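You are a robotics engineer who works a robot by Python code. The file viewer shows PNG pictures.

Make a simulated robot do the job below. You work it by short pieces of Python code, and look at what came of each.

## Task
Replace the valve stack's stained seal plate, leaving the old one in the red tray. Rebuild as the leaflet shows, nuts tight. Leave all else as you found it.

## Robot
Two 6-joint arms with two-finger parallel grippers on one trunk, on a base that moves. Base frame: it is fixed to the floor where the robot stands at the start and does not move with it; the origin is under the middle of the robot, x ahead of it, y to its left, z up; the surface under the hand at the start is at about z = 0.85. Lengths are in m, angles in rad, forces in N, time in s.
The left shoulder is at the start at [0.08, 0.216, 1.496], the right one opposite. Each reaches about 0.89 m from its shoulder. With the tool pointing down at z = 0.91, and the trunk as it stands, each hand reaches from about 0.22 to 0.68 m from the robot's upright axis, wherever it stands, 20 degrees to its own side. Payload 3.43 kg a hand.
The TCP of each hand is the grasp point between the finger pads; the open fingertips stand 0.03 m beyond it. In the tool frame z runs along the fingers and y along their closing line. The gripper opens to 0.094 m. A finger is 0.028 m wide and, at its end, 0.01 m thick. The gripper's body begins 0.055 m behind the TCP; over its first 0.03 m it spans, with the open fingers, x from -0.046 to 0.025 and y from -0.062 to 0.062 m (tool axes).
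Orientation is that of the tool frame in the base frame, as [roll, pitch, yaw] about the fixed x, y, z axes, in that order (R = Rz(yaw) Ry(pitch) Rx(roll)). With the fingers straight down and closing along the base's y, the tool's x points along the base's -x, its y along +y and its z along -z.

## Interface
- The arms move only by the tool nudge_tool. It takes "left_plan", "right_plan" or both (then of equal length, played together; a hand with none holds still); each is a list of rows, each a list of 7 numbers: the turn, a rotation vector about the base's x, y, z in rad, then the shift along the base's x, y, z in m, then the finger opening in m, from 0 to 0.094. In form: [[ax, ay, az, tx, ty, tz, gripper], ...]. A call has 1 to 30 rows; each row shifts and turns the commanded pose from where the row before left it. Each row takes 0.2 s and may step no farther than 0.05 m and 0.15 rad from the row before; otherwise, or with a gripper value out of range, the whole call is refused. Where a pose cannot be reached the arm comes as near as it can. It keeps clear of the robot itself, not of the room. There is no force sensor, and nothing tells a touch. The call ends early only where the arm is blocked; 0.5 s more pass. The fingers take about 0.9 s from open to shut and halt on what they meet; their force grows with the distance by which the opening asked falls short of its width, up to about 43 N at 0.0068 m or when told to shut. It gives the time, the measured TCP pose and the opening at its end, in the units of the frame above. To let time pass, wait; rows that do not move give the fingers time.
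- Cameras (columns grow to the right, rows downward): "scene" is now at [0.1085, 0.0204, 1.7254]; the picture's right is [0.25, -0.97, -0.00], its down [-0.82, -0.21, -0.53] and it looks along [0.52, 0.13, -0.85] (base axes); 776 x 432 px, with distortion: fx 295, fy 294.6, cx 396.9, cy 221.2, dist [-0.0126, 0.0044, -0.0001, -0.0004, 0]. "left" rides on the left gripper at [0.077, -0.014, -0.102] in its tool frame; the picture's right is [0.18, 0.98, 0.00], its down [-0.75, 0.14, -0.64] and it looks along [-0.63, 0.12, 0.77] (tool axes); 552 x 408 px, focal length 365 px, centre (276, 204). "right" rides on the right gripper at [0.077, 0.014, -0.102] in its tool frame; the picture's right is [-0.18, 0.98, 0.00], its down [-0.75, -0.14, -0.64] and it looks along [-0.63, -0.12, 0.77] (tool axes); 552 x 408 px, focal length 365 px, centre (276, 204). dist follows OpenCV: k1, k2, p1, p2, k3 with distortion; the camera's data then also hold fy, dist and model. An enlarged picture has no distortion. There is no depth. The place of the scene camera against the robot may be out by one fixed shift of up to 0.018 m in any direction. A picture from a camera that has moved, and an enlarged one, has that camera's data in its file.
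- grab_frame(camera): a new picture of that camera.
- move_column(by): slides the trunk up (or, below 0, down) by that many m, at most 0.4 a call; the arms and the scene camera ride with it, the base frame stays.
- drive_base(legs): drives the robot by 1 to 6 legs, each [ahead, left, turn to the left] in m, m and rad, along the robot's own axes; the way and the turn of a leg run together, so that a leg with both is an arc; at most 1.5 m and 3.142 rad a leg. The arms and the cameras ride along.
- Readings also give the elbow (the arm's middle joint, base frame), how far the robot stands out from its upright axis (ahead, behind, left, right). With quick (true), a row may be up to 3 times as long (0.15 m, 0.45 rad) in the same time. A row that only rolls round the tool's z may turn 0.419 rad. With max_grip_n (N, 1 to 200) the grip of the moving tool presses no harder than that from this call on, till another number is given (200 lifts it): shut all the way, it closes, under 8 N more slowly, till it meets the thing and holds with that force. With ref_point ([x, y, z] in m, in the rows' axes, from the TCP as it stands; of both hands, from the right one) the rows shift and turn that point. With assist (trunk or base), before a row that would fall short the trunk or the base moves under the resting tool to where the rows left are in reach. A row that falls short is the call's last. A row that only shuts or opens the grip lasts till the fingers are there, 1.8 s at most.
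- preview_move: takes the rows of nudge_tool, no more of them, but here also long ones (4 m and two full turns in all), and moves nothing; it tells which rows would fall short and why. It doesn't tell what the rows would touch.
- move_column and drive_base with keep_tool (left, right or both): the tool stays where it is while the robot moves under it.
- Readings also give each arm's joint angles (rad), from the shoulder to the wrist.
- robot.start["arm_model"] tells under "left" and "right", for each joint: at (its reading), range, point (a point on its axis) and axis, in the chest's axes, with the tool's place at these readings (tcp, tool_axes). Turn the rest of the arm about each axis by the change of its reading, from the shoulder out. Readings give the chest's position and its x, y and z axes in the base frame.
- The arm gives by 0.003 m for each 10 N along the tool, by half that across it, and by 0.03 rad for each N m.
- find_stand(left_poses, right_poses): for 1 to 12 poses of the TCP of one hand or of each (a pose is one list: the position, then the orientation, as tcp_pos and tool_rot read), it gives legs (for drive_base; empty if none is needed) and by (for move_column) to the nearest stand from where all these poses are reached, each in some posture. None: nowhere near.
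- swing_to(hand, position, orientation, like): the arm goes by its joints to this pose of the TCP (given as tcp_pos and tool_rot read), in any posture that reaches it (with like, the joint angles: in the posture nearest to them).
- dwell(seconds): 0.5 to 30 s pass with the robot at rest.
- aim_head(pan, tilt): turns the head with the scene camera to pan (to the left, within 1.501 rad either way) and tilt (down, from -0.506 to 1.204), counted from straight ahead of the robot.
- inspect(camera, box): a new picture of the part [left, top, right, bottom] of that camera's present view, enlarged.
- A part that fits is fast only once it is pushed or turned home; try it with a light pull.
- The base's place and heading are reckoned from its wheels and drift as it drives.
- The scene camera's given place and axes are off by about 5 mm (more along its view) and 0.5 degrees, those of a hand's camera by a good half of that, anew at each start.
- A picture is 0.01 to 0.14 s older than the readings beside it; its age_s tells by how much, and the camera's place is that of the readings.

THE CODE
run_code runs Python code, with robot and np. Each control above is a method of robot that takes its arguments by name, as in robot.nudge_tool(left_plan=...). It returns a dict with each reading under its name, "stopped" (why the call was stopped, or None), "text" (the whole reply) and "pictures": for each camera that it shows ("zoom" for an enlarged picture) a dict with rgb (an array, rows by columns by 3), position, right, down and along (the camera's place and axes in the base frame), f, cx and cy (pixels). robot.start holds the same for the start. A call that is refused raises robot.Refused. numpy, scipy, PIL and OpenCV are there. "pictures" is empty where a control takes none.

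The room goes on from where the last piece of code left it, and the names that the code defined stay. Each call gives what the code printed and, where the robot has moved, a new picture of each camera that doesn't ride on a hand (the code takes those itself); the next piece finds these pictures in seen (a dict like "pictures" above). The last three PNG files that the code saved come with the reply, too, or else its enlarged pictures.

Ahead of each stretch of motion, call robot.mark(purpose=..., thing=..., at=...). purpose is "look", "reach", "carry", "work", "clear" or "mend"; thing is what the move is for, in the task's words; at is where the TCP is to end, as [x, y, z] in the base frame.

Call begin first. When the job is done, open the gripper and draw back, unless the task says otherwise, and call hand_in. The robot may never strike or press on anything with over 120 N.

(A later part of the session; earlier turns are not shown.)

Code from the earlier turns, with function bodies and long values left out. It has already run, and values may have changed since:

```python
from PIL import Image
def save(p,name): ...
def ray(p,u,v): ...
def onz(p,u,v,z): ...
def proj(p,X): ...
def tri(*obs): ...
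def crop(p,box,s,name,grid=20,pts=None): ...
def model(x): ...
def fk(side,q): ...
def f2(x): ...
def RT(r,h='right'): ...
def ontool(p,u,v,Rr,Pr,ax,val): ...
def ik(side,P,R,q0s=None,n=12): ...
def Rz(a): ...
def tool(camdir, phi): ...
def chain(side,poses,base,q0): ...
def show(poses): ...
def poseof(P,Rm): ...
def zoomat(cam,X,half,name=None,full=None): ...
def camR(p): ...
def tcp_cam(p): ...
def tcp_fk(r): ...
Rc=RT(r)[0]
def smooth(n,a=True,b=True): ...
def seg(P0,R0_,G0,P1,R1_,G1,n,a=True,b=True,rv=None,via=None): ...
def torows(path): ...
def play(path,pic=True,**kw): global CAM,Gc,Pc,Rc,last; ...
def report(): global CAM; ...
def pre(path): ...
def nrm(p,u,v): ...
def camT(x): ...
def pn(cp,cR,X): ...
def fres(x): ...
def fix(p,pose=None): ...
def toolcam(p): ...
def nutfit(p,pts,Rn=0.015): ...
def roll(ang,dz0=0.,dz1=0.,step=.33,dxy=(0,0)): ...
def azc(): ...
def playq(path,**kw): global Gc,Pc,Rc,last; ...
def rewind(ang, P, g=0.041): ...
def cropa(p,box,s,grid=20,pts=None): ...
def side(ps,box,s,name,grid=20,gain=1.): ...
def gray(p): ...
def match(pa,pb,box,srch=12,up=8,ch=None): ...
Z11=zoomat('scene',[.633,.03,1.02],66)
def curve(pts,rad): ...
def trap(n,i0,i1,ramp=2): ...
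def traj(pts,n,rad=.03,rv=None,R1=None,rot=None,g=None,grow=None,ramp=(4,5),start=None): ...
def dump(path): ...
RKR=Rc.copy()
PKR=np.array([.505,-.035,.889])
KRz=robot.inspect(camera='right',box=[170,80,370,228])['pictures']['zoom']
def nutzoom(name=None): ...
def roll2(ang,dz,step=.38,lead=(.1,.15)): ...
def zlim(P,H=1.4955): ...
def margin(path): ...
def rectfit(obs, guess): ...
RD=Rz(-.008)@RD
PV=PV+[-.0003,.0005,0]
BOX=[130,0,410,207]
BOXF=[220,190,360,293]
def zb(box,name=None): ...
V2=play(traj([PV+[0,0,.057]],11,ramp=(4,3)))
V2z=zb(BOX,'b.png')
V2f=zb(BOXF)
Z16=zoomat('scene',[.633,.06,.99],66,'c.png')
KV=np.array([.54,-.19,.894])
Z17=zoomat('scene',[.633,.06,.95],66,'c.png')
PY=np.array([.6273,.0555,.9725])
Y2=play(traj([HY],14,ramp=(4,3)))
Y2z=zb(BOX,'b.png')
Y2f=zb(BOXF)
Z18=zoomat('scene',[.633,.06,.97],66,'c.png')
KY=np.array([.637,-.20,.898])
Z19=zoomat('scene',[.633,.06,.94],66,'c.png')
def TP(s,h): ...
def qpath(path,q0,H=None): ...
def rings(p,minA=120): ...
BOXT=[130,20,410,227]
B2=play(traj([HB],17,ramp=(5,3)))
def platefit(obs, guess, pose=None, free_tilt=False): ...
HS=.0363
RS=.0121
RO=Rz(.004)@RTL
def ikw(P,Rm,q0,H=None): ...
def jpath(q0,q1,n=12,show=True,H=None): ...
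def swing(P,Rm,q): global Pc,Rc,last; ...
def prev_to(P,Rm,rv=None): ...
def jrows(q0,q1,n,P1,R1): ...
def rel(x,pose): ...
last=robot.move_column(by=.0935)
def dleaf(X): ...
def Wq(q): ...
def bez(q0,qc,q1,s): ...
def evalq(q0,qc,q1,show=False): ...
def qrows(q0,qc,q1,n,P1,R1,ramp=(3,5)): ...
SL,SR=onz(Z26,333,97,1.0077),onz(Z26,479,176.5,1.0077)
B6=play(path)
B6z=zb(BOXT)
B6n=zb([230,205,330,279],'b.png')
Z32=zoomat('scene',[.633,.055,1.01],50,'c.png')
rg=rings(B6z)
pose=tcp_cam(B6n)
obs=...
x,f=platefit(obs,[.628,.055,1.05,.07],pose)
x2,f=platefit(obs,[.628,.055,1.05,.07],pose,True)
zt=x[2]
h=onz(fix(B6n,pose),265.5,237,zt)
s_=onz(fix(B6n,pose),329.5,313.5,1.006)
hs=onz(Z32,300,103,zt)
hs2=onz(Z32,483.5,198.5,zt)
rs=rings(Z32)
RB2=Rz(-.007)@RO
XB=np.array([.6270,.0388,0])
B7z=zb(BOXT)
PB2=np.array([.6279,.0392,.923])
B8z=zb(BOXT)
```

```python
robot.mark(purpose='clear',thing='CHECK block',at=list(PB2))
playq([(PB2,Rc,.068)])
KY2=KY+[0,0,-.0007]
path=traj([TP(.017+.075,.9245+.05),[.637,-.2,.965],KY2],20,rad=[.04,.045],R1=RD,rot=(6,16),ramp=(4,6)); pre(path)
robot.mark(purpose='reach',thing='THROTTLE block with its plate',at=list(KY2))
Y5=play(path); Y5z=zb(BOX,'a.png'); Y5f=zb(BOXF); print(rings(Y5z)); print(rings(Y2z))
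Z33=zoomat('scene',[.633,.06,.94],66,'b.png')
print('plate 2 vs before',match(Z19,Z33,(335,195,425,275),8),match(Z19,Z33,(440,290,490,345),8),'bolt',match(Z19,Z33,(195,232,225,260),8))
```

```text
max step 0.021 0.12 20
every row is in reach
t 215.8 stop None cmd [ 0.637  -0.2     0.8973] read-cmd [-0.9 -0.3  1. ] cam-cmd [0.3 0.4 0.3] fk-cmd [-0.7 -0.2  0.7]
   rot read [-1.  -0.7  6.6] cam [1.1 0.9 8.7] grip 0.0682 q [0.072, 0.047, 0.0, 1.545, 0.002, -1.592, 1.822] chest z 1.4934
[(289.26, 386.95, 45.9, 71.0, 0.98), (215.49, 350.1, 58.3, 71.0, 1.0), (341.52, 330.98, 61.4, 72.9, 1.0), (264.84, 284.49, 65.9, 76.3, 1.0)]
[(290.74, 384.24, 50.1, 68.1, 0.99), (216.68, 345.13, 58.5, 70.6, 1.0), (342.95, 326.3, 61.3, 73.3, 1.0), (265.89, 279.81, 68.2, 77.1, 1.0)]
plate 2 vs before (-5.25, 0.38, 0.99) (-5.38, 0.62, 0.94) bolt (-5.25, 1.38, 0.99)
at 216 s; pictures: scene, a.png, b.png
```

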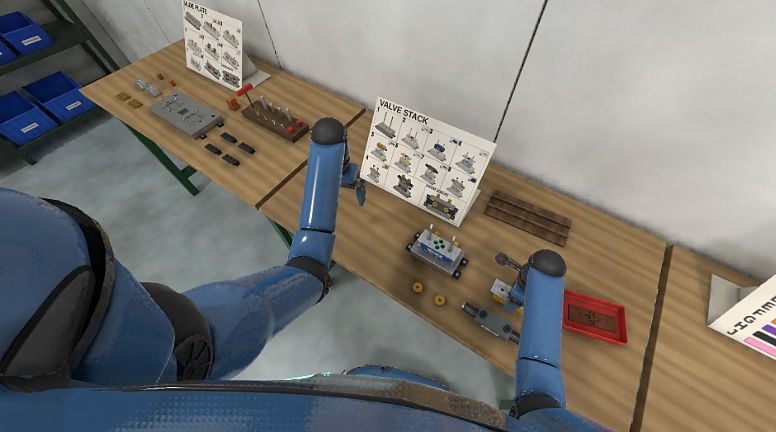

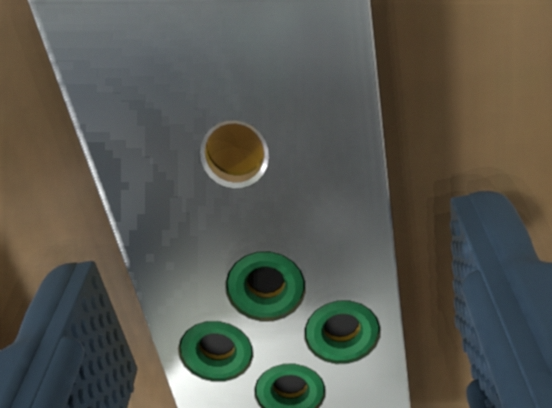

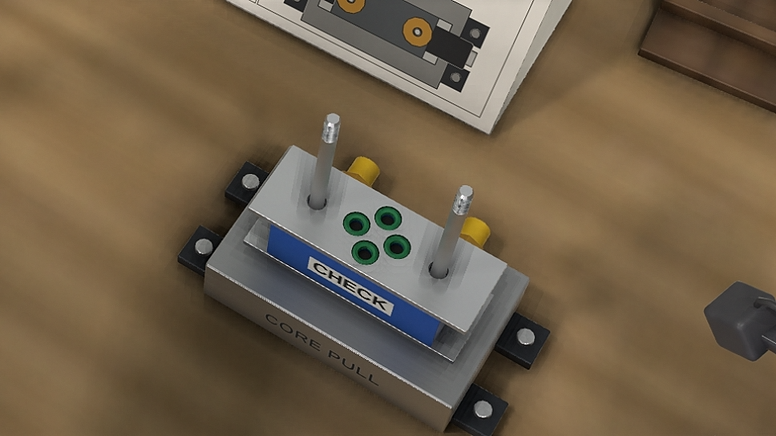

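```python
playq([(KY2,RD,0.)]); print(last['right_grip_width'])
HY2=np.array([.6268,.0558,1.064])
path=traj([[.637,-.20,.975],[.68,-.07,1.04],[.68,.04,1.064],HY2],25,rad=[.05,.05,.03],ramp=(4,6)); margin(path); pre(path)
robot.mark(purpose='carry',thing='THROTTLE block with its plate onto the studs',at=list(PY))
Y6=play(path); save(Y6,'a.png'); Y6z=zb(BOX); Y6f=zb(BOXF); print(rings(Y6z))
Z34=zoomat('scene',[.633,.055,1.01],50,'c.png')
print('static things vs lift-off',match(Y2,Y6,(95,42,145,92),8),match(Y2,Y6,(140,125,178,163),8),match(Y2,Y6,(343,45,372,80),8))
```

```text
0.0457
least margin under wrist limit 0.0254
max step 0.019 0.0 25
every row is in reach
t 222.4 stop None cmd [0.6268 0.0558 1.064 ] read-cmd [ 1.  -0.7  1.4] cam-cmd [ 0.3 -0.4  1.3] fk-cmd [-0.1  0.1  1.7]
   rot read [-1.1  1.5  6.6] cam [2.3 5.2 9.1] grip 0.0457 q [-0.433, 0.475, 0.0, 1.473, 0.003, -1.948, 2.328] chest z 1.4936
[(292.02, 388.23, 44.1, 70.3, 0.96), (217.74, 352.14, 58.2, 71.3, 1.0), (344.01, 332.89, 61.6, 73.2, 1.0), (266.99, 287.02, 68.1, 77.1, 1.0)]
static things vs lift-off (-0.88, 2.75, 0.98) (-0.62, 2.88, 0.94) (-0.12, 2.38, 0.99)
at 222 s; pictures: scene, a.png, c.png
```

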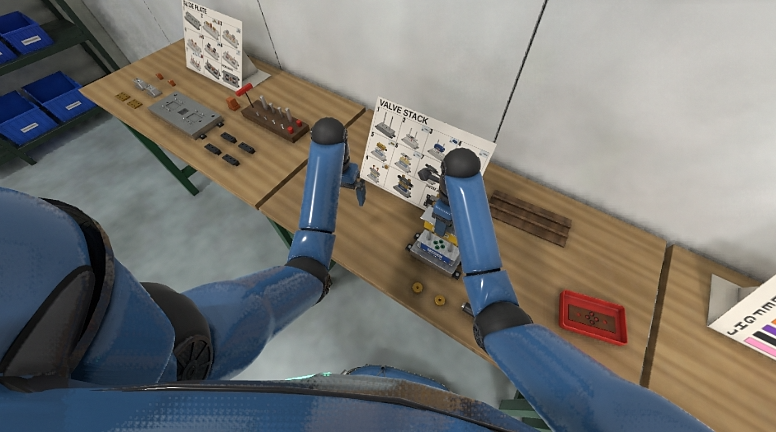

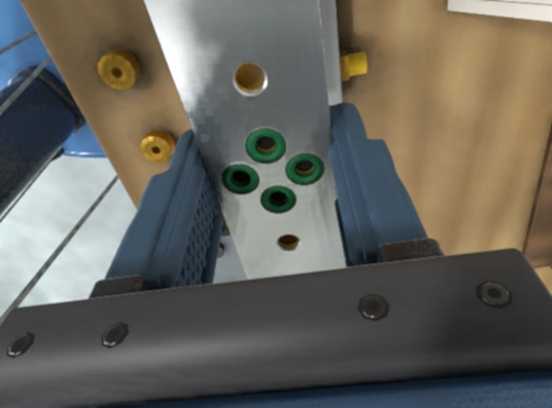

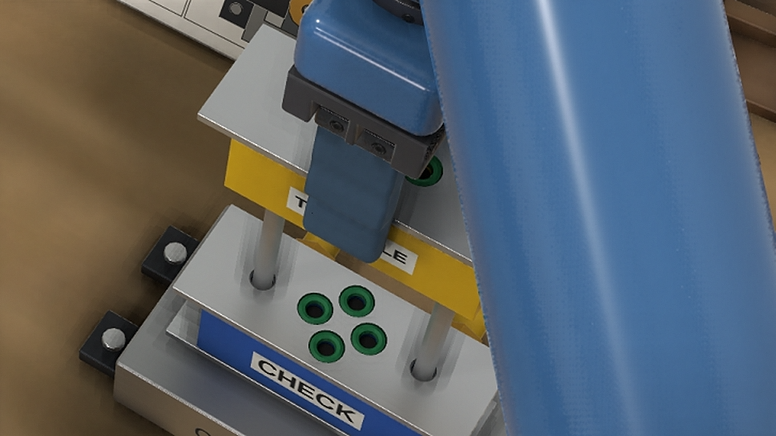

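```python
def hfit(pz,pf,hn,hf):
    rg=rings(pz); pose=tcp_cam(pz)
    obs=[(pz,*rg[3][:2],(0,RS,.0007)),(pz,*rg[2][:2],(RS,0,.0007)),(pz,*rg[1][:2],(-RS,0,.0007)),(pz,*hn,(0,HS,0)),(pf,*hf,(0,-HS,0))]
    print('world',*platefit(obs,[.628,.055,1.05,.07],pose)); print('tool ',*platefit(obs,[0,0,-.013,0],(np.zeros(3),tool(np.pi/2,0))))
m1=match(Y2z,Y6z,(195,105,278,190),20); m2=match(Y2f,Y6f,(210,145,330,235),25); print(m1,m2)
hfit(Y2z,Y2f,(236,147.5),(268.5,193)); hfit(Y6z,Y6f,(236+m1[0],147.5+m1[1]),(268.5+m2[0],193+m2[1]))
Image.fromarray(np.hstack([cropa(Z18,(250,25,370,185),6,10),cropa(Z34,(185,15,305,215),5,10)[:960]])).save('a.png'); save(Y6f,'b.png')
```

```text
(0.75, 8.12, 0.99) (3.0, 12.0, 1.0)
world [0.6263 0.0553 1.0527 0.0734] [ 0.3  0.8  0.3  0.4  0.1  0.5 -0.3 -0.7 -0.4 -1.1]
tool  [-0.     -0.0001 -0.0137  0.0014] [ 0.3  0.7  0.2  0.3  0.1  0.6 -0.3 -0.6 -0.4 -1. ]
world [0.6271 0.0543 1.0524 0.0774] [ 0.2  0.7  0.3  0.4  0.2  0.4 -0.3 -0.6 -0.4 -1. ]
tool  [ 0.     -0.001  -0.0127  0.0042] [ 0.3  0.7  0.3  0.3  0.1  0.5 -0.3 -0.7 -0.4 -1.1]
at 222 s; pictures: a.png, b.png
```

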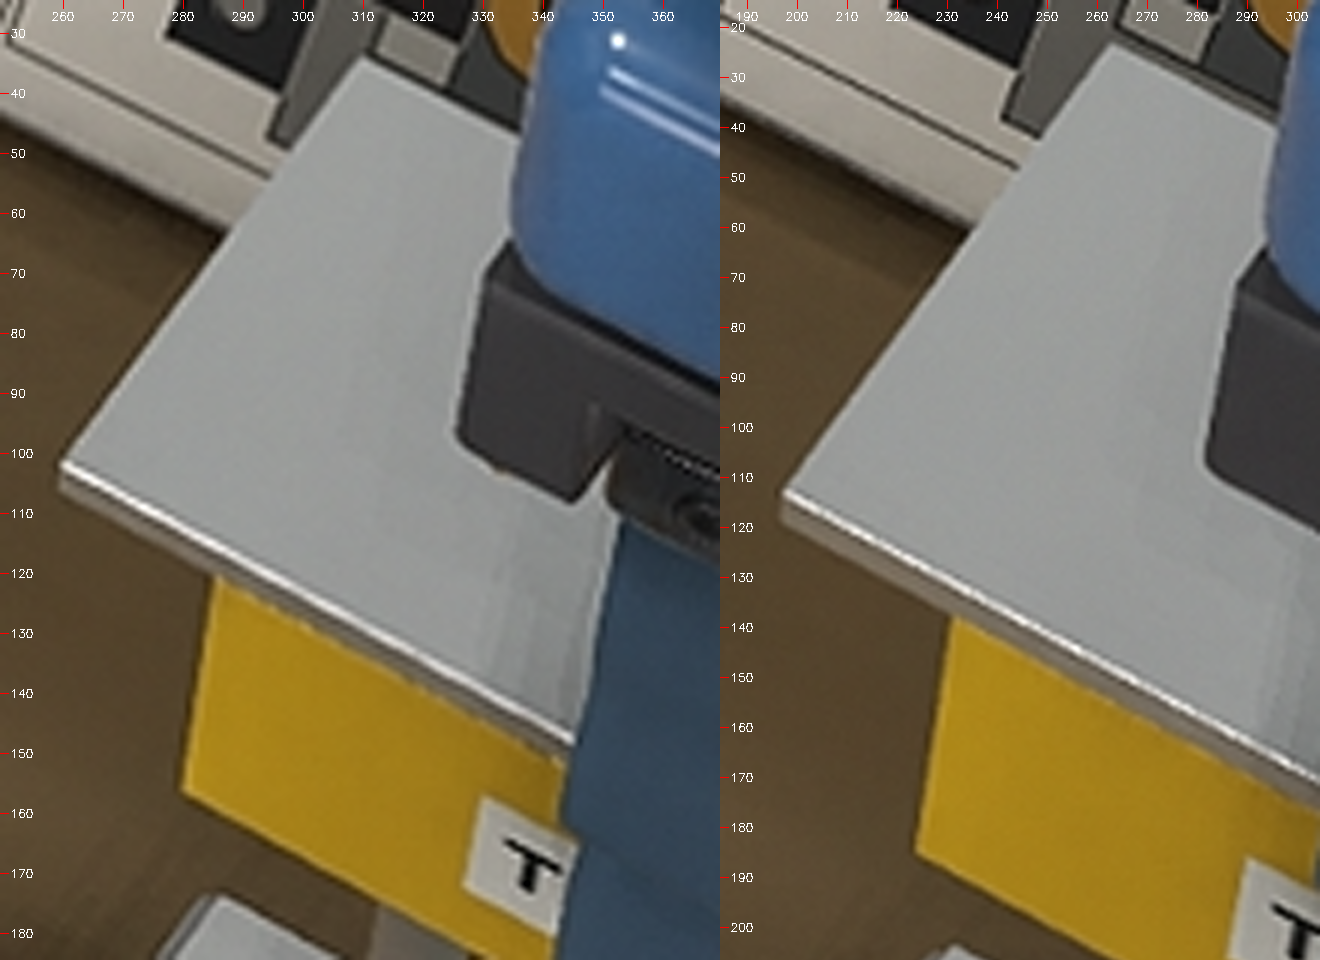

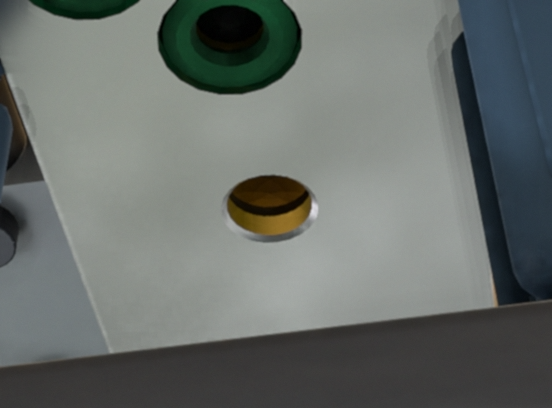

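```python
Es=(SL-SR)/np.linalg.norm(SL-SR); As=np.array([Es[1],-Es[0],0])
def hole_from(p,fl,bl,z):
    a,b=onz(p,*fl,z),onz(p,*bl,z); m=(a+b)/2; return m-Es*(.064-HS), np.linalg.norm(a-b), np.arctan2(b[1]-a[1],b[0]-a[0])
for nm,p,fl,bl,z in (('liftoff',Z18,(259.5,101.5),(309.7,34),1.0527),('now',Z34,(197,112.5),(263,23),1.0524)):
    h,w,y=hole_from(p,fl,bl,z); print(nm,'move',((SL-h)*1e3)[:2],w,y)
print(onz(Z18,280,156,1.0167),onz(Z34,223.8,184.8,1.0164))
print('bolt',onz(Z18,197.5,274,.859),onz(Z34,114,338.5,.859))
# long front edge for the yaw
def edge(p,uv0,uv1,z,n=40,w=4):
    g=gray(p); pts=[]
    for s in np.linspace(0,1,n):
        u=int(round(uv0[0]+(uv1[0]-uv0[0])*s)); v=uv0[1]+(uv1[1]-uv0[1])*(u-uv0[0])/(uv1[0]-uv0[0]); v0=int(round(v))
        col=g[v0-w:v0+w+1,u]; k=col.argmax(); 
        if 0<k<2*w and col[k]>col[0]+25:
            d=.5*(col[k-1]-col[k+1])/(col[k-1]-2*col[k]+col[k+1]); pts.append(onz(p,u,v0-w+k+d,z))
    return np.array(pts)
a=np.vstack([edge(Z34,(200,114.5),(303,170),1.0524),edge(Z34,(398,221.5),(468,259),1.0524)]); print(len(a),-np.polyfit(a[:,1],a[:,0],1)[0],np.polyval(np.polyfit(a[:,1],a[:,0],1),[.097,.0247])+.023)
a=np.vstack([edge(Z18,(262,103),(344,147),1.0527),edge(Z18,(415,185.5),(468,214),1.0527)]); print(len(a),-np.polyfit(a[:,1],a[:,0],1)[0],np.polyval(np.polyfit(a[:,1],a[:,0],1),[.097,.0247])+.023,SL[0],SR[0])
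```

```text
liftoff move [-0.794  -0.3642] 0.045890948831016166 0.06336850065857329
now move [0.0789 0.8493] 0.045855351269302104 0.0665297605771895
[0.6058 0.1094 1.0167] [0.6048 0.1082 1.0164]
bolt [0.5998 0.1468 0.859 ] [0.5994 0.1462 0.859 ]
80 0.06707939563811188 [0.6285 0.6334]
79 0.06458761798416032 [0.6295 0.6342] 0.6285865095584787 0.6332374925940799
at 222 s; pictures: none, as the robot has not moved
```

```python
XY=np.array([.6268,.0565,0])
Y7=play(traj([XY+[0,0,1.062],XY+[0,0,1.044]],7,rad=[.002],ramp=(2,2))); Y7z=zb(BOX,'a.png'); print(rings(Y7z))
```

```text
t 224.2 stop None cmd [0.6268 0.0565 1.044 ] read-cmd [-0.9  0.4  0.3] cam-cmd [ 0.7 -0.1  1.8] fk-cmd [-0.4  0.6  1. ]
   rot read [-1.1  1.5  6.6] cam [0.6 2.2 7.8] grip 0.0457 q [-0.435, 0.463, 0.0, 1.426, 0.003, -1.888, 2.33] chest z 1.4936
[(292.35, 388.18, 43.6, 69.4, 0.97), (217.85, 352.14, 58.1, 70.9, 1.0), (343.92, 332.9, 61.4, 73.0, 1.0), (266.94, 286.99, 68.0, 76.9, 1.0)]
at 224 s; pictures: scene, a.png
```

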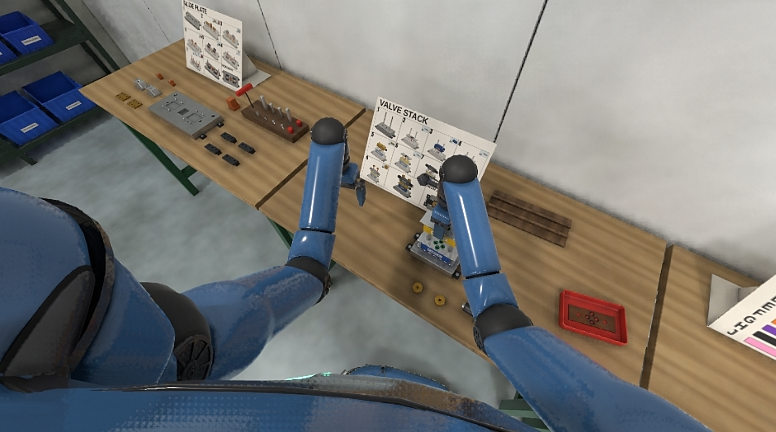

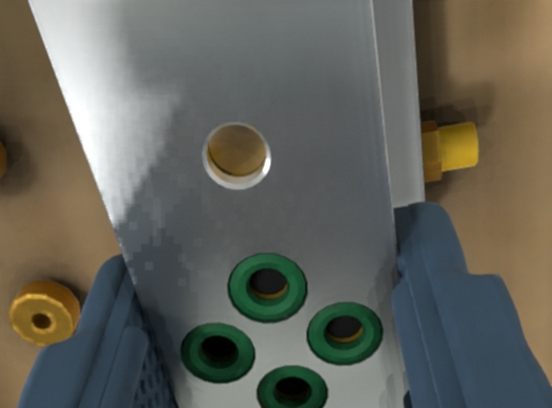

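```python
PY2=np.array([.6270,.0565,.9698])
Y8=play(traj([PY2],12,ramp=(3,5))); Y8z=zb(BOX,'a.png'); print(rings(Y8z))
```

```text
t 226.7 stop None cmd [0.627  0.0565 0.9698] read-cmd [ 0.3 -0.6  2.2] cam-cmd [ 0.9 -0.4  2.9] fk-cmd [-0.4 -1.6  3.3]
   rot read [-1.  -0.7  6.6] cam [1.1 0.2 7.8] grip 0.0457 q [-0.433, 0.443, 0.0, 1.229, 0.002, -1.672, 2.328] chest z 1.4942
[(291.96, 388.35, 43.4, 68.9, 0.97), (221.64, 356.2, 46.9, 61.5, 0.57), (344.06, 332.87, 60.2, 72.4, 1.0), (272.38, 287.5, 60.4, 65.8, 0.7)]
at 227 s; pictures: scene, a.png
```

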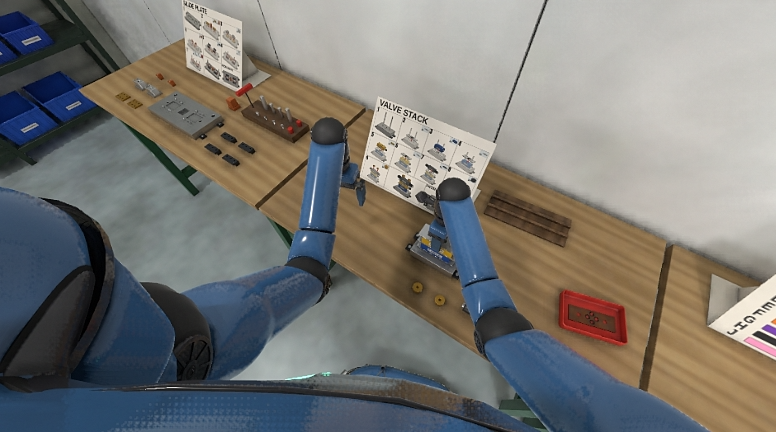

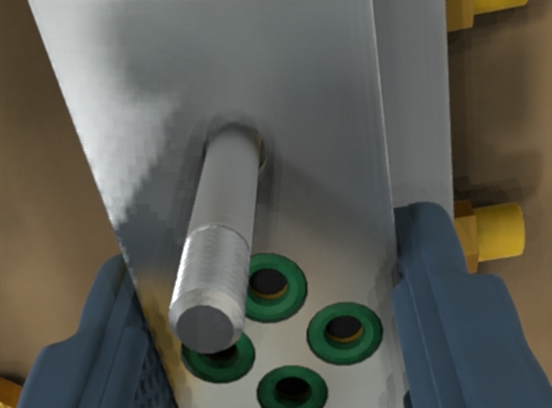

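```python
robot.mark(purpose='clear',thing='THROTTLE block',at=list(PY2))
playq([(PY2,RD,.068)])
KV2=KV+[0,.0003,0]
path=traj([[.6273,.0555,1.008],[.632,-.05,1.008],[.54,-.19,.965],KV2],20,rad=[.025,.05,.045],ramp=(4,6)); margin(path); pre(path)
robot.mark(purpose='reach',thing='IN/OUT valve with spacers',at=list(KV2))
V5=play(path); V5z=zb(BOX,'a.png'); V5f=zb(BOXF,'c.png')
print(match(V2z,V5z,(160,85,310,235),25),match(V2f,V5f,(150,120,370,300),30))
Z35=zoomat('scene',[.633,.06,.95],66,'b.png')
print('plate 3 vs before',match(Z17,Z35,(340,175,430,250),10),'bolt',match(Z17,Z35,(190,240,220,268),10))
```

```text
least margin under wrist limit 0.0427
max step 0.025 0.0 20
every row is in reach
t 231.8 stop None cmd [ 0.54   -0.1897  0.894 ] read-cmd [-0.7 -1.1  2.1] cam-cmd [-0.2 -0.8  0.7] fk-cmd [0.4 0.2 2.8]
   rot read [-1.  -0.7  6.6] cam [0.8 2.2 7.1] grip 0.0677 q [-0.07, -0.188, 0.0, 1.782, 0.002, -1.592, 1.965] chest z 1.4942
(-3.75, -2.5, 0.94) (-5.38, -9.0, 0.76)
plate 3 vs before (1.75, 0.5, 0.99) bolt (0.5, 1.38, 0.99)
at 232 s; pictures: scene, a.png, c.png, b.png
```

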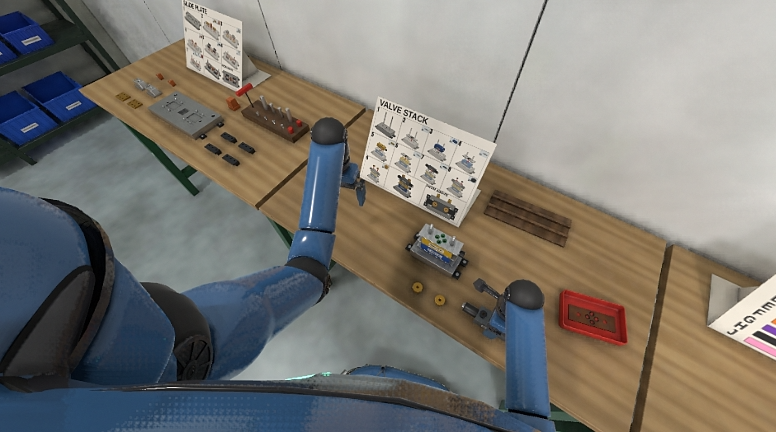

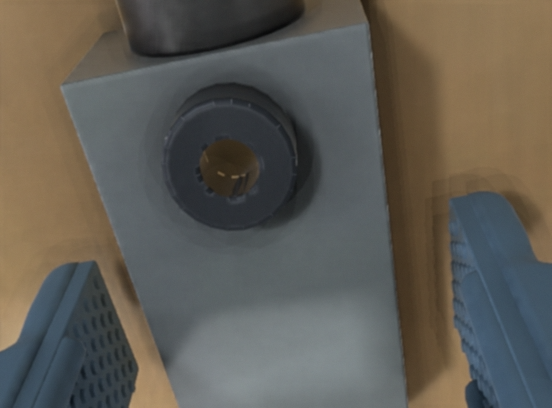

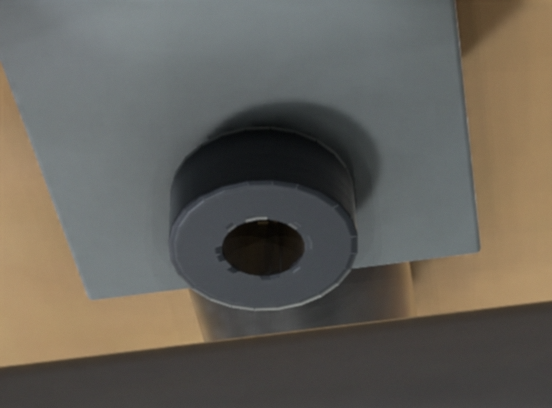

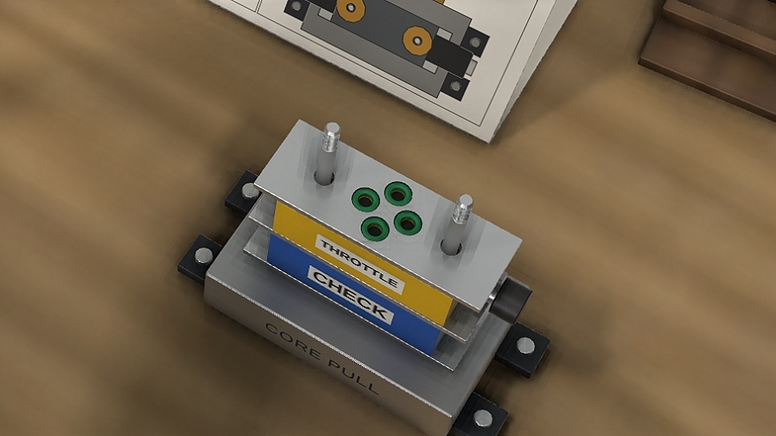

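```python
KV2=KV2+[-.0005,0,-.0005]
playq([(KV2,RD,.056),(KV2,RD,0.)]); print(last['right_grip_width'])
HV2=np.array([.6268,.0553,1.060])
path=traj([[.54,-.19,.975],[.545,-.09,1.015],[.58,.04,1.059],HV2],27,rad=[.05,.05,.03],ramp=(5,7)); margin(path); pre(path)
robot.mark(purpose='carry',thing='IN/OUT valve with spacers onto the studs',at=list(PV))
V6=play(path); save(V6,'a.png'); V6z=zb(BOX); V6f=zb(BOXF)
print('spacers',match(V2z,V6z,(160,85,310,235),25),match(V2f,V6f,(150,120,370,300),30),'valve corners',match(V2z,V6z,(50,65,100,115),25),match(V2f,V6f,(440,215,485,262),30))
Z36=zoomat('scene',[.633,.055,1.01],50,'c.png')
print('static things vs lift-off',match(V2,V6,(95,45,145,95),8),match(V2,V6,(138,128,176,166),8),match(V2,V6,(343,47,372,82),8))
Image.fromarray(np.hstack([cropa(Z16,(265,90,385,230),6,10),cropa(Z36,(210,85,360,260),5,10)[:840]])).save('b.png')
```

```text
0.0457
least margin under wrist limit 0.0032
max step 0.018 0.0 27
every row is in reach
t 239.1 stop None cmd [0.6268 0.0553 1.06  ] read-cmd [ 0.3 -0.4  0.7] cam-cmd [0.4 0.4 0.6] fk-cmd [ 0.2 -0.8  0.2]
   rot read [-1.1  1.5  6.6] cam [0.7 2.9 7.8] grip 0.0457 q [-0.431, 0.469, 0.0, 1.466, 0.002, -1.936, 2.328] chest z 1.4934
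spacers (-0.12, -4.38, 0.99) (0.0, -8.0, 0.99) valve corners (1.12, -3.75, 0.98) (-1.25, -7.5, 0.98)
static things vs lift-off (-1.25, 1.25, 0.97) (-1.12, 1.12, 0.96) (-1.0, 1.0, 0.99)
at 239 s; pictures: scene, a.png, c.png, b.png
```

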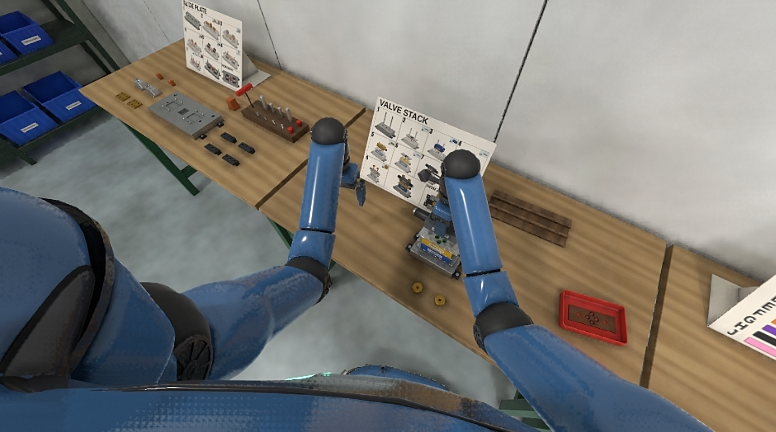

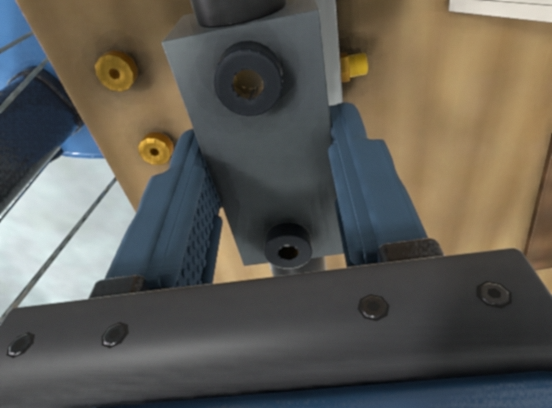

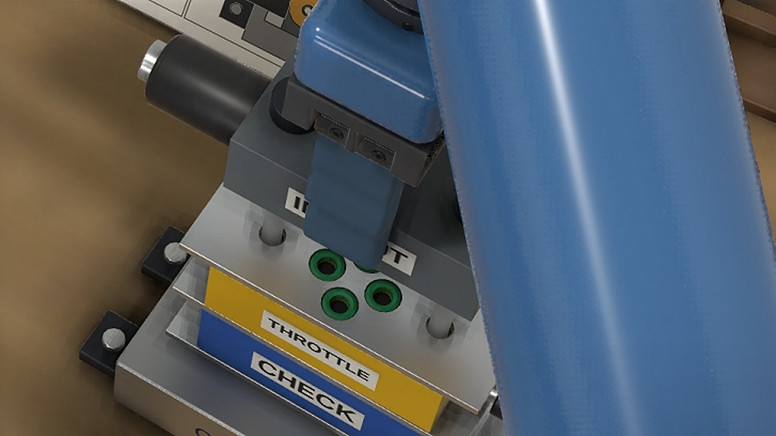

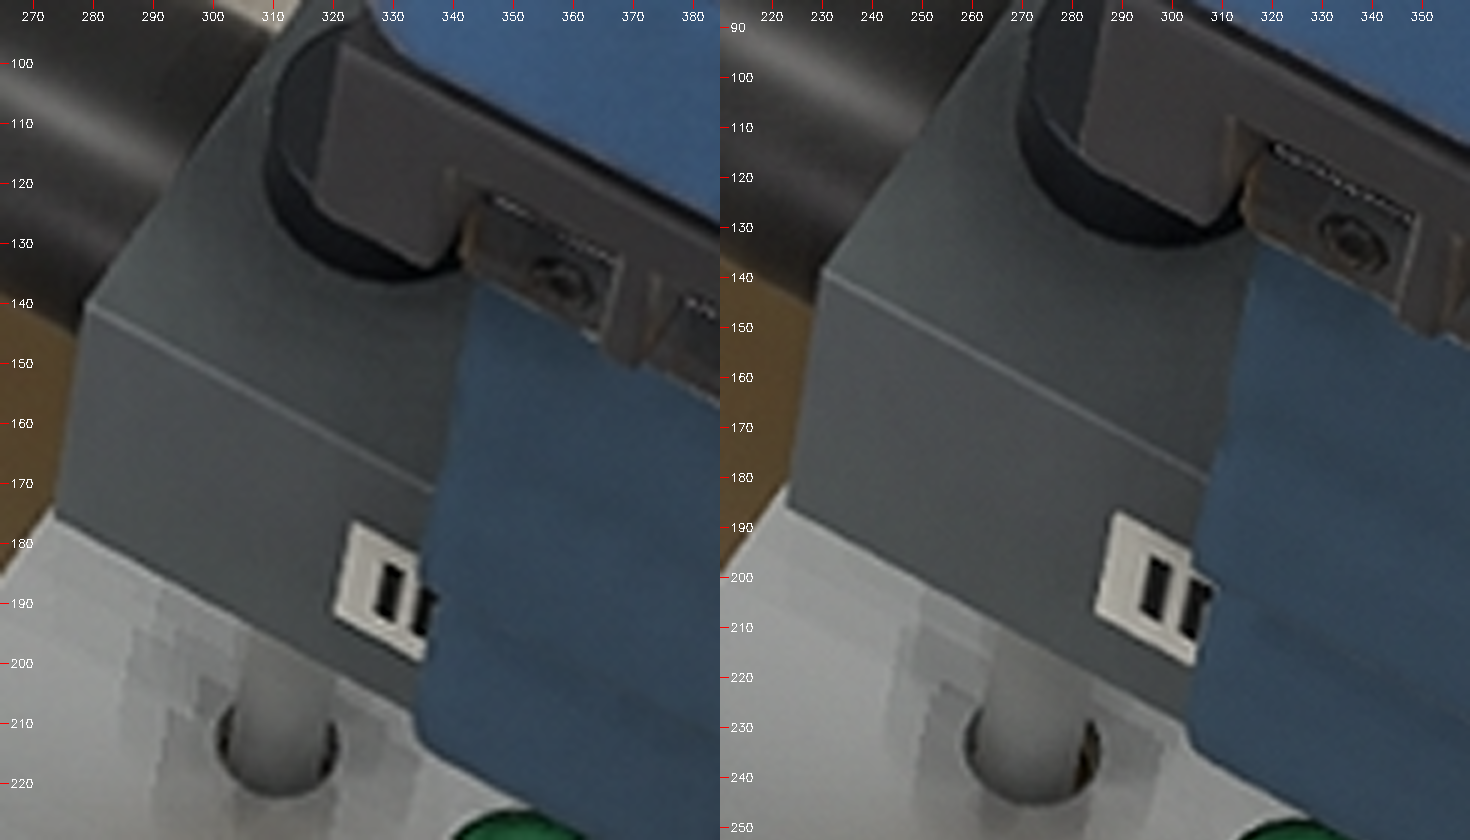

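```python
ideal=SL+Es*(.05-HS)-As*.023
c1=onz(Z16,273.5,175.5,1.0165); c2=onz(Z36,223,186.2,1.0150); print('ideal',ideal,'liftoff',c1,'now',c2,'move',((ideal-c2)*1e3)[:2])
print('yellow was',onz(Z34,223.8,184.8,1.0164))
print('front edge right end',onz(Z36,473,319,1.0150), SR-Es*(.05-HS)-As*.023)
```

```text
ideal [0.6048 0.1092 1.0077] liftoff [0.6048 0.1091 1.0165] now [0.6049 0.1085 1.015 ] move [-0.1074  0.6544]
yellow was [0.6048 0.1082 1.0164]
front edge right end [0.6131 0.0083 1.015 ] [0.6112 0.0095 1.0077]
at 239 s; pictures: none, as the robot has not moved
```

```python
XV=np.array([.6266,.0559,0])
V7=play(traj([XV+[0,0,1.058],XV+[0,0,1.041]],7,rad=[.002],ramp=(2,2))); V7z=zb(BOX,'a.png'); V7f=zb(BOXF)
print(match(V6z,V7z,(160,85,310,235),25),match(V6f,V7f,(150,120,370,300),30))
```

```text
t 240.9 stop None cmd [0.6266 0.0559 1.041 ] read-cmd [ 0.  -0.2  0.3] cam-cmd [ 1.2 -0.4  1.6] fk-cmd [-0.6  0.5  0.2]
   rot read [-1.1  1.5  6.6] cam [-1.6  4.2  8.3] grip 0.0457 q [-0.435, 0.459, 0.0, 1.421, 0.002, -1.881, 2.33] chest z 1.4935
(-0.12, 0.0, 0.98) (0.0, 0.0, 0.99)
at 241 s; pictures: scene, a.png
```

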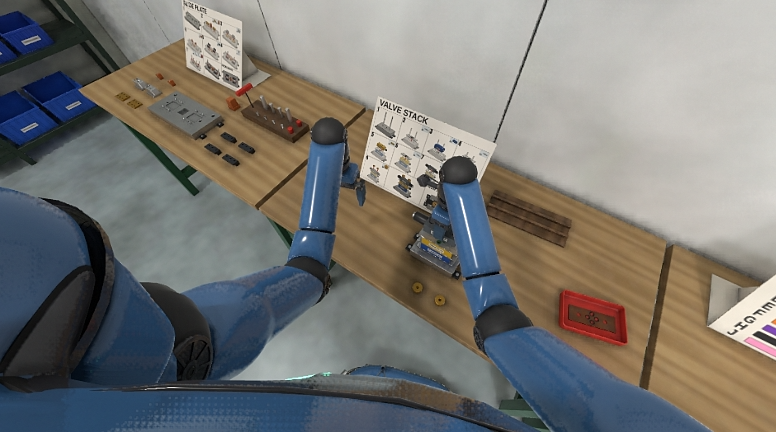

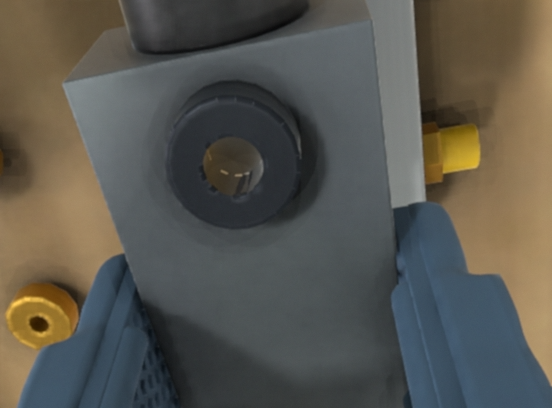

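```python
PV2=np.array([.6268,.0559,1.003])
V8=play(traj([PV2],11,ramp=(2,4))); V8z=zb(BOX,'a.png'); V8f=zb(BOXF,'b.png')
print(match(V6z,V8z,(160,85,310,130),25),match(V6f,V8f,(150,120,370,200),30))
```

```text
t 243.2 stop None cmd [0.6268 0.0559 1.003 ] read-cmd [-0.2  0.   2.4] cam-cmd [ 0.2 -0.3  3.1] fk-cmd [-0.4 -0.4  2.4]
   rot read [-1.  -0.7  6.6] cam [0.6 3.2 9.9] grip 0.0457 q [-0.433, 0.443, 0.0, 1.333, 0.002, -1.777, 2.328] chest z 1.4935
(0.0, 0.12, 0.99) (0.25, 0.0, 0.99)
at 243 s; pictures: scene, a.png, b.png
```

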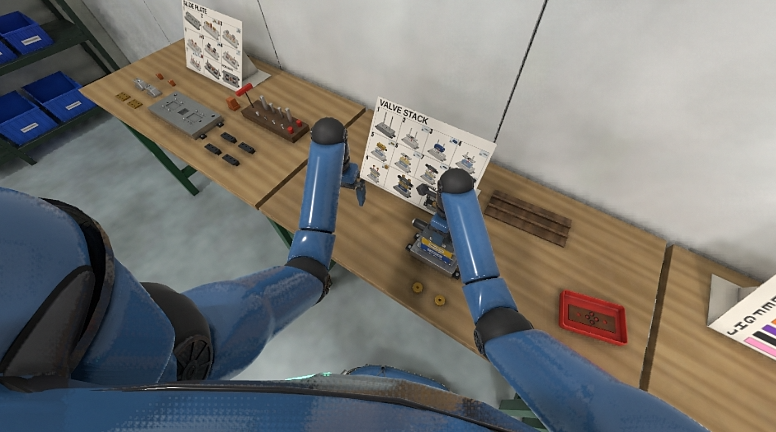

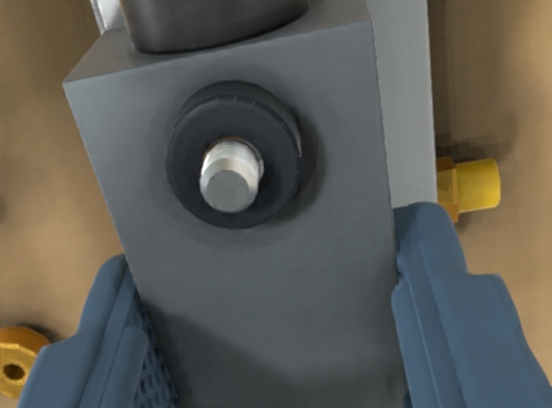

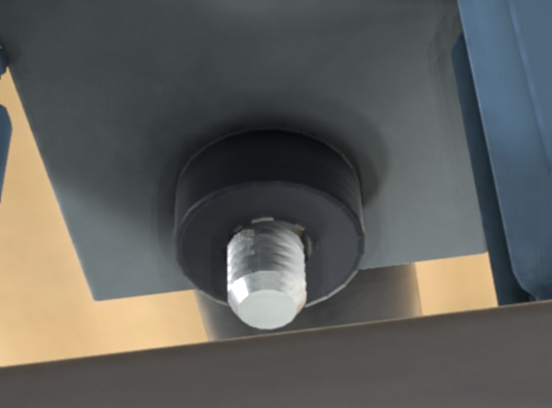

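```python
robot.mark(purpose='clear',thing='IN/OUT valve',at=list(PV2))
playq([(PV2,RD,.062)])
path=traj([[.6268,.0559,1.054],[.56,.02,1.048],[.506,-.034,.99],PKR],24,rad=[.016,.04,.06],R1=RKR,rot=(5,22),g=.045,grow=(10,11),ramp=(4,6)); margin(path); pre(path); dump(path[:12])
```

```text
least margin under wrist limit 0.0099
max step 0.016 0.141 24
every row is in reach
[0.6268 0.0559 1.0047] az 94 g 0.062
[0.6268 0.0559 1.0101] az 94 g 0.062
[0.6268 0.0559 1.02  ] az 94 g 0.062
[0.6268 0.0559 1.0348] az 94 g 0.062
[0.623  0.0538 1.05  ] az 94 g 0.062
[0.6091 0.0464 1.0524] az 98 g 0.062
[0.5946 0.0386 1.0511] az 106 g 0.062
[0.5805 0.0306 1.0489] az 114 g 0.062
[0.5672 0.022  1.0447] az 122 g 0.062
[0.555  0.013  1.0384] az 130 g 0.062
[0.5441 0.0038 1.0303] az 138 g 0.045
[ 0.5346 -0.0054  1.0207] az 146 g 0.045
at 244 s; pictures: scene
```

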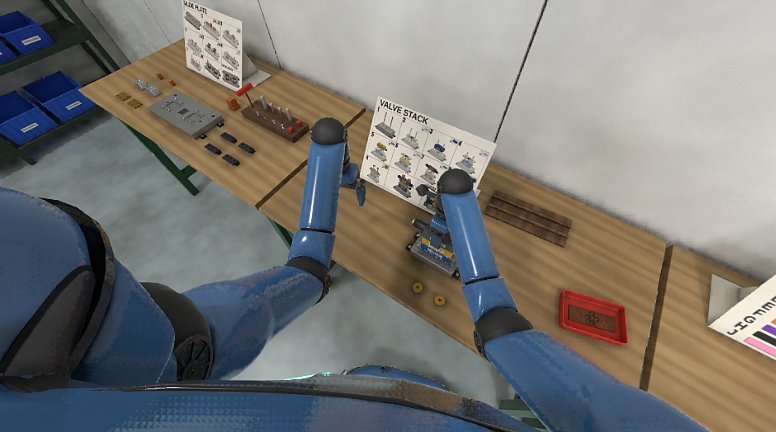

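```python
robot.mark(purpose='reach',thing='right nut',at=list(PKR))
K1=play(path); K1z=nutzoom('a.png'); print(match(KRz,K1z,(170,80,395,310),25))
Z37=zoomat('scene',[.60,.02,.92],80,'b.png')
```

```text
t 249.2 stop None cmd [ 0.505 -0.035  0.889] read-cmd [-0.4 -0.3  1.9] cam-cmd [-0.7 -0.2  2.1] fk-cmd [-0.5 -0.4  2.2]
   rot read [-1.9 -1.8  3.7] cam [-3.  -3.2  6.4] grip 0.0446 q [-0.517, 0.014, 0.0, 1.559, -0.003, -1.574, 0.168] chest z 1.4942
(3.62, -8.0, 0.99)
at 249 s; pictures: scene, a.png, b.png
```

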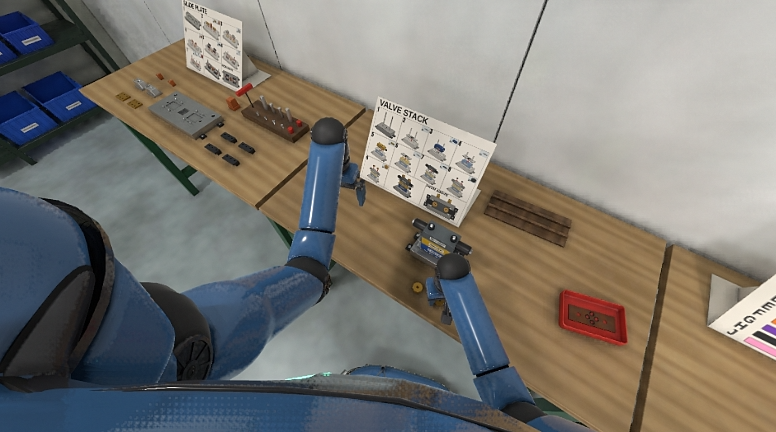

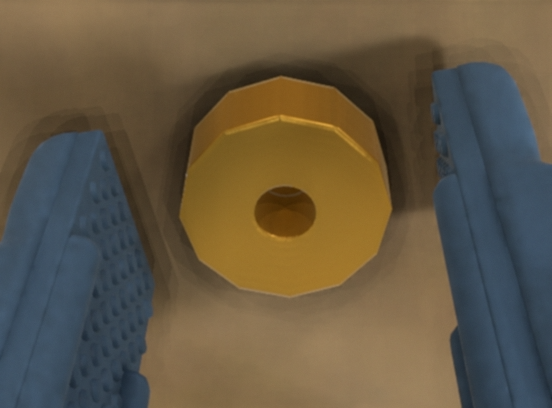

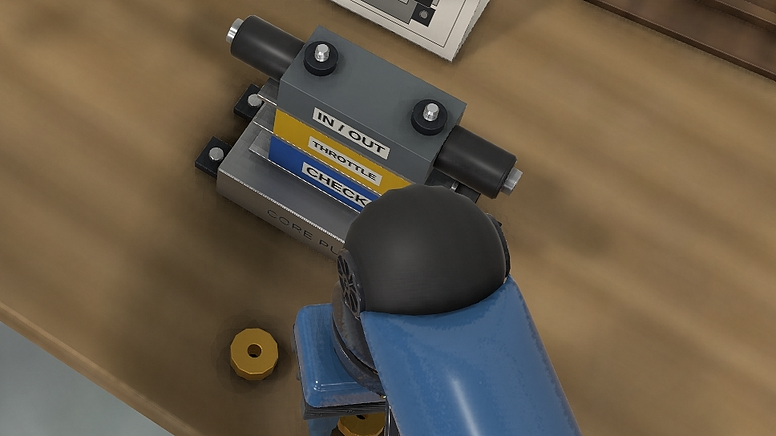

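```python
n,a=nutfit(K1z,[(180,213),(192,166),(227,128),(281,115),(336,126),(377,161),(392,209),(378,255),(340,287),(288,297),(236,290),(197,258)]); print(n,a)
n0,a0=nutfit(KRz,[(176,222),(187,174),(222,137),(277,124),(332,134),(373,169),(389,217),(375,263),(337,295),(285,305),(233,298),(193,266)]); print(n0,a0)
d=Rc@np.array([n[0]-n0[0]-.0003,n[1]-n0[1]-.0001,0]); print(d)
PK=PKR+[d[0],d[1],-.001]
playq([(PK,Rc,.038),(PK,Rc,0.)]); print(last['right_grip_width']); K2z=nutzoom('a.png')
HNR=np.array([.6296,.0192,1.053])
path=traj([[.51,-.033,1.04],[.6296,.0192,1.061],HNR],25,rad=[.09,.008],rv=[0,0,np.radians(392.5-(azc()%360))],rot=(1,24),ramp=(4,7)); margin(path); pre(path); dump(path[10:])
```

```text
[0.0005 0.0007 0.0211] 8.97314287978557
[-0.      0.0001  0.0198] 8.762556038832264
[-0.0005  0.0003 -0.    ]
0.0271
least margin under wrist limit -0.0042
max step 0.014 0.135 25
right hand would fall short: row 14 (row 14: joint 5 at its end (1 is at the shoulder); short by 0.006 m and 0.052 rad; another posture of the arm reaches the last pose; with assist the robot looks for a place from which the rows are in reach)
[ 0.5188 -0.029   1.0101] az -64 g 0.0
[ 0.5254 -0.0262  1.022 ] az -56 g 0.0
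[ 0.5338 -0.0226  1.0323] az -49 g 0.0
[ 0.544  -0.0181  1.0406] az -41 g 0.0
[ 0.5555 -0.0131  1.0465] az -33 g 0.0
[ 0.5678 -0.0078  1.0501] az -25 g 0.0
[ 0.5803 -0.0023  1.0523] az -18 g 0.0
[0.5929 0.0032 1.0546] az -10 g 0.0
[0.6048 0.0084 1.0566] az -2 g 0.0
[0.6144 0.0126 1.0583] az 5 g 0.0
[0.6218 0.0158 1.0596] az 13 g 0.0
[0.6273 0.0182 1.0591] az 21 g 0.0
[0.6293 0.0191 1.0559] az 29 g 0.0
[0.6296 0.0192 1.0537] az 32 g 0.0
[0.6296 0.0192 1.053 ] az 32 g 0.0
at 250 s; pictures: scene, a.png
```

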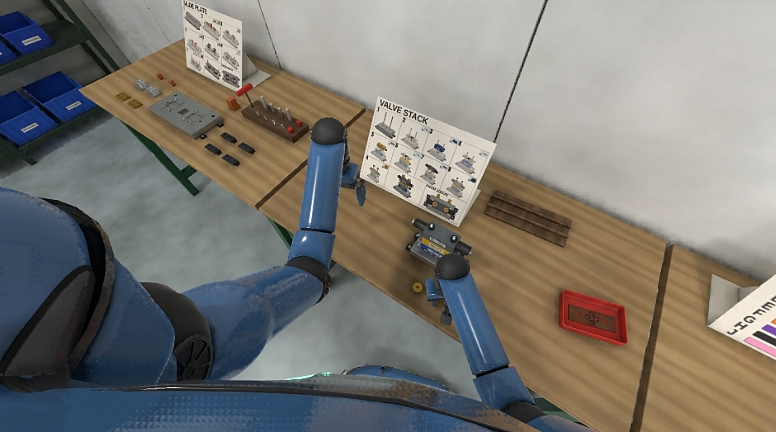

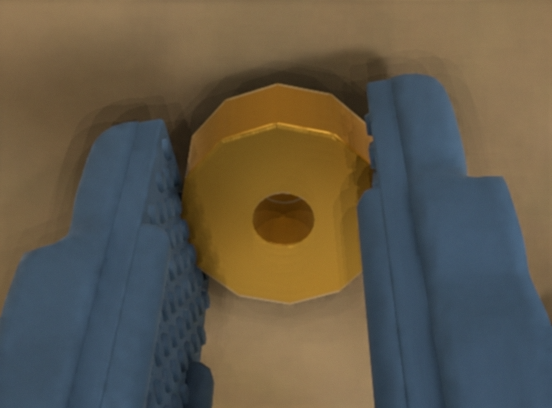

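```python
HNR=np.array([.6294,.0192,1.051])
path=traj([[.515,-.03,1.015],[.6294,.0192,1.062],HNR],25,rad=[.09,.008],rv=[0,0,np.radians(392.5-(azc()%360))],rot=(1,24),ramp=(4,7)); margin(path); pre(path); dump(path[15:])
assert min(zlim(P,1.4935)-P[2] for P,_,_ in path)>0.002
robot.mark(purpose='carry',thing='right nut onto its stud',at=[.6294,.0192,1.043])
K3=play(path); K3z=nutzoom('a.png')
Z38=zoomat('scene',[.633,.03,1.02],66,'b.png')
side([Z11,Z38],(360,190,435,285),7,'c.png',10,1.8)
```

```text
least margin under wrist limit 0.0089
max step 0.013 0.135 25
every row is in reach
[ 0.576  -0.0038  1.04  ] az -25 g 0.0
[0.5872 0.0011 1.0447] az -18 g 0.0
[0.5985 0.0059 1.0493] az -10 g 0.0
[0.6092 0.0105 1.0537] az -2 g 0.0
[0.6178 0.0142 1.0573] az 5 g 0.0
[0.6246 0.0171 1.0598] az 13 g 0.0
[0.6289 0.019  1.0575] az 21 g 0.0
[0.6294 0.0192 1.0537] az 29 g 0.0
[0.6294 0.0192 1.0517] az 32 g 0.0
[0.6294 0.0192 1.051 ] az 32 g 0.0
t 255.4 stop None cmd [0.6294 0.0192 1.051 ] read-cmd [-1.6 -0.8  0.7] cam-cmd [-0.8 -1.5  0.7] fk-cmd [-0.1 -1.5  1.9]
   rot read [2.2 1.4 7.8] cam [3.2 3.5 7.6] grip 0.0271 q [-0.377, 0.394, 0.0, 1.559, 0.003, -1.951, -2.943] chest z 1.4942
at 255 s; pictures: scene, a.png, b.png, c.png
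```

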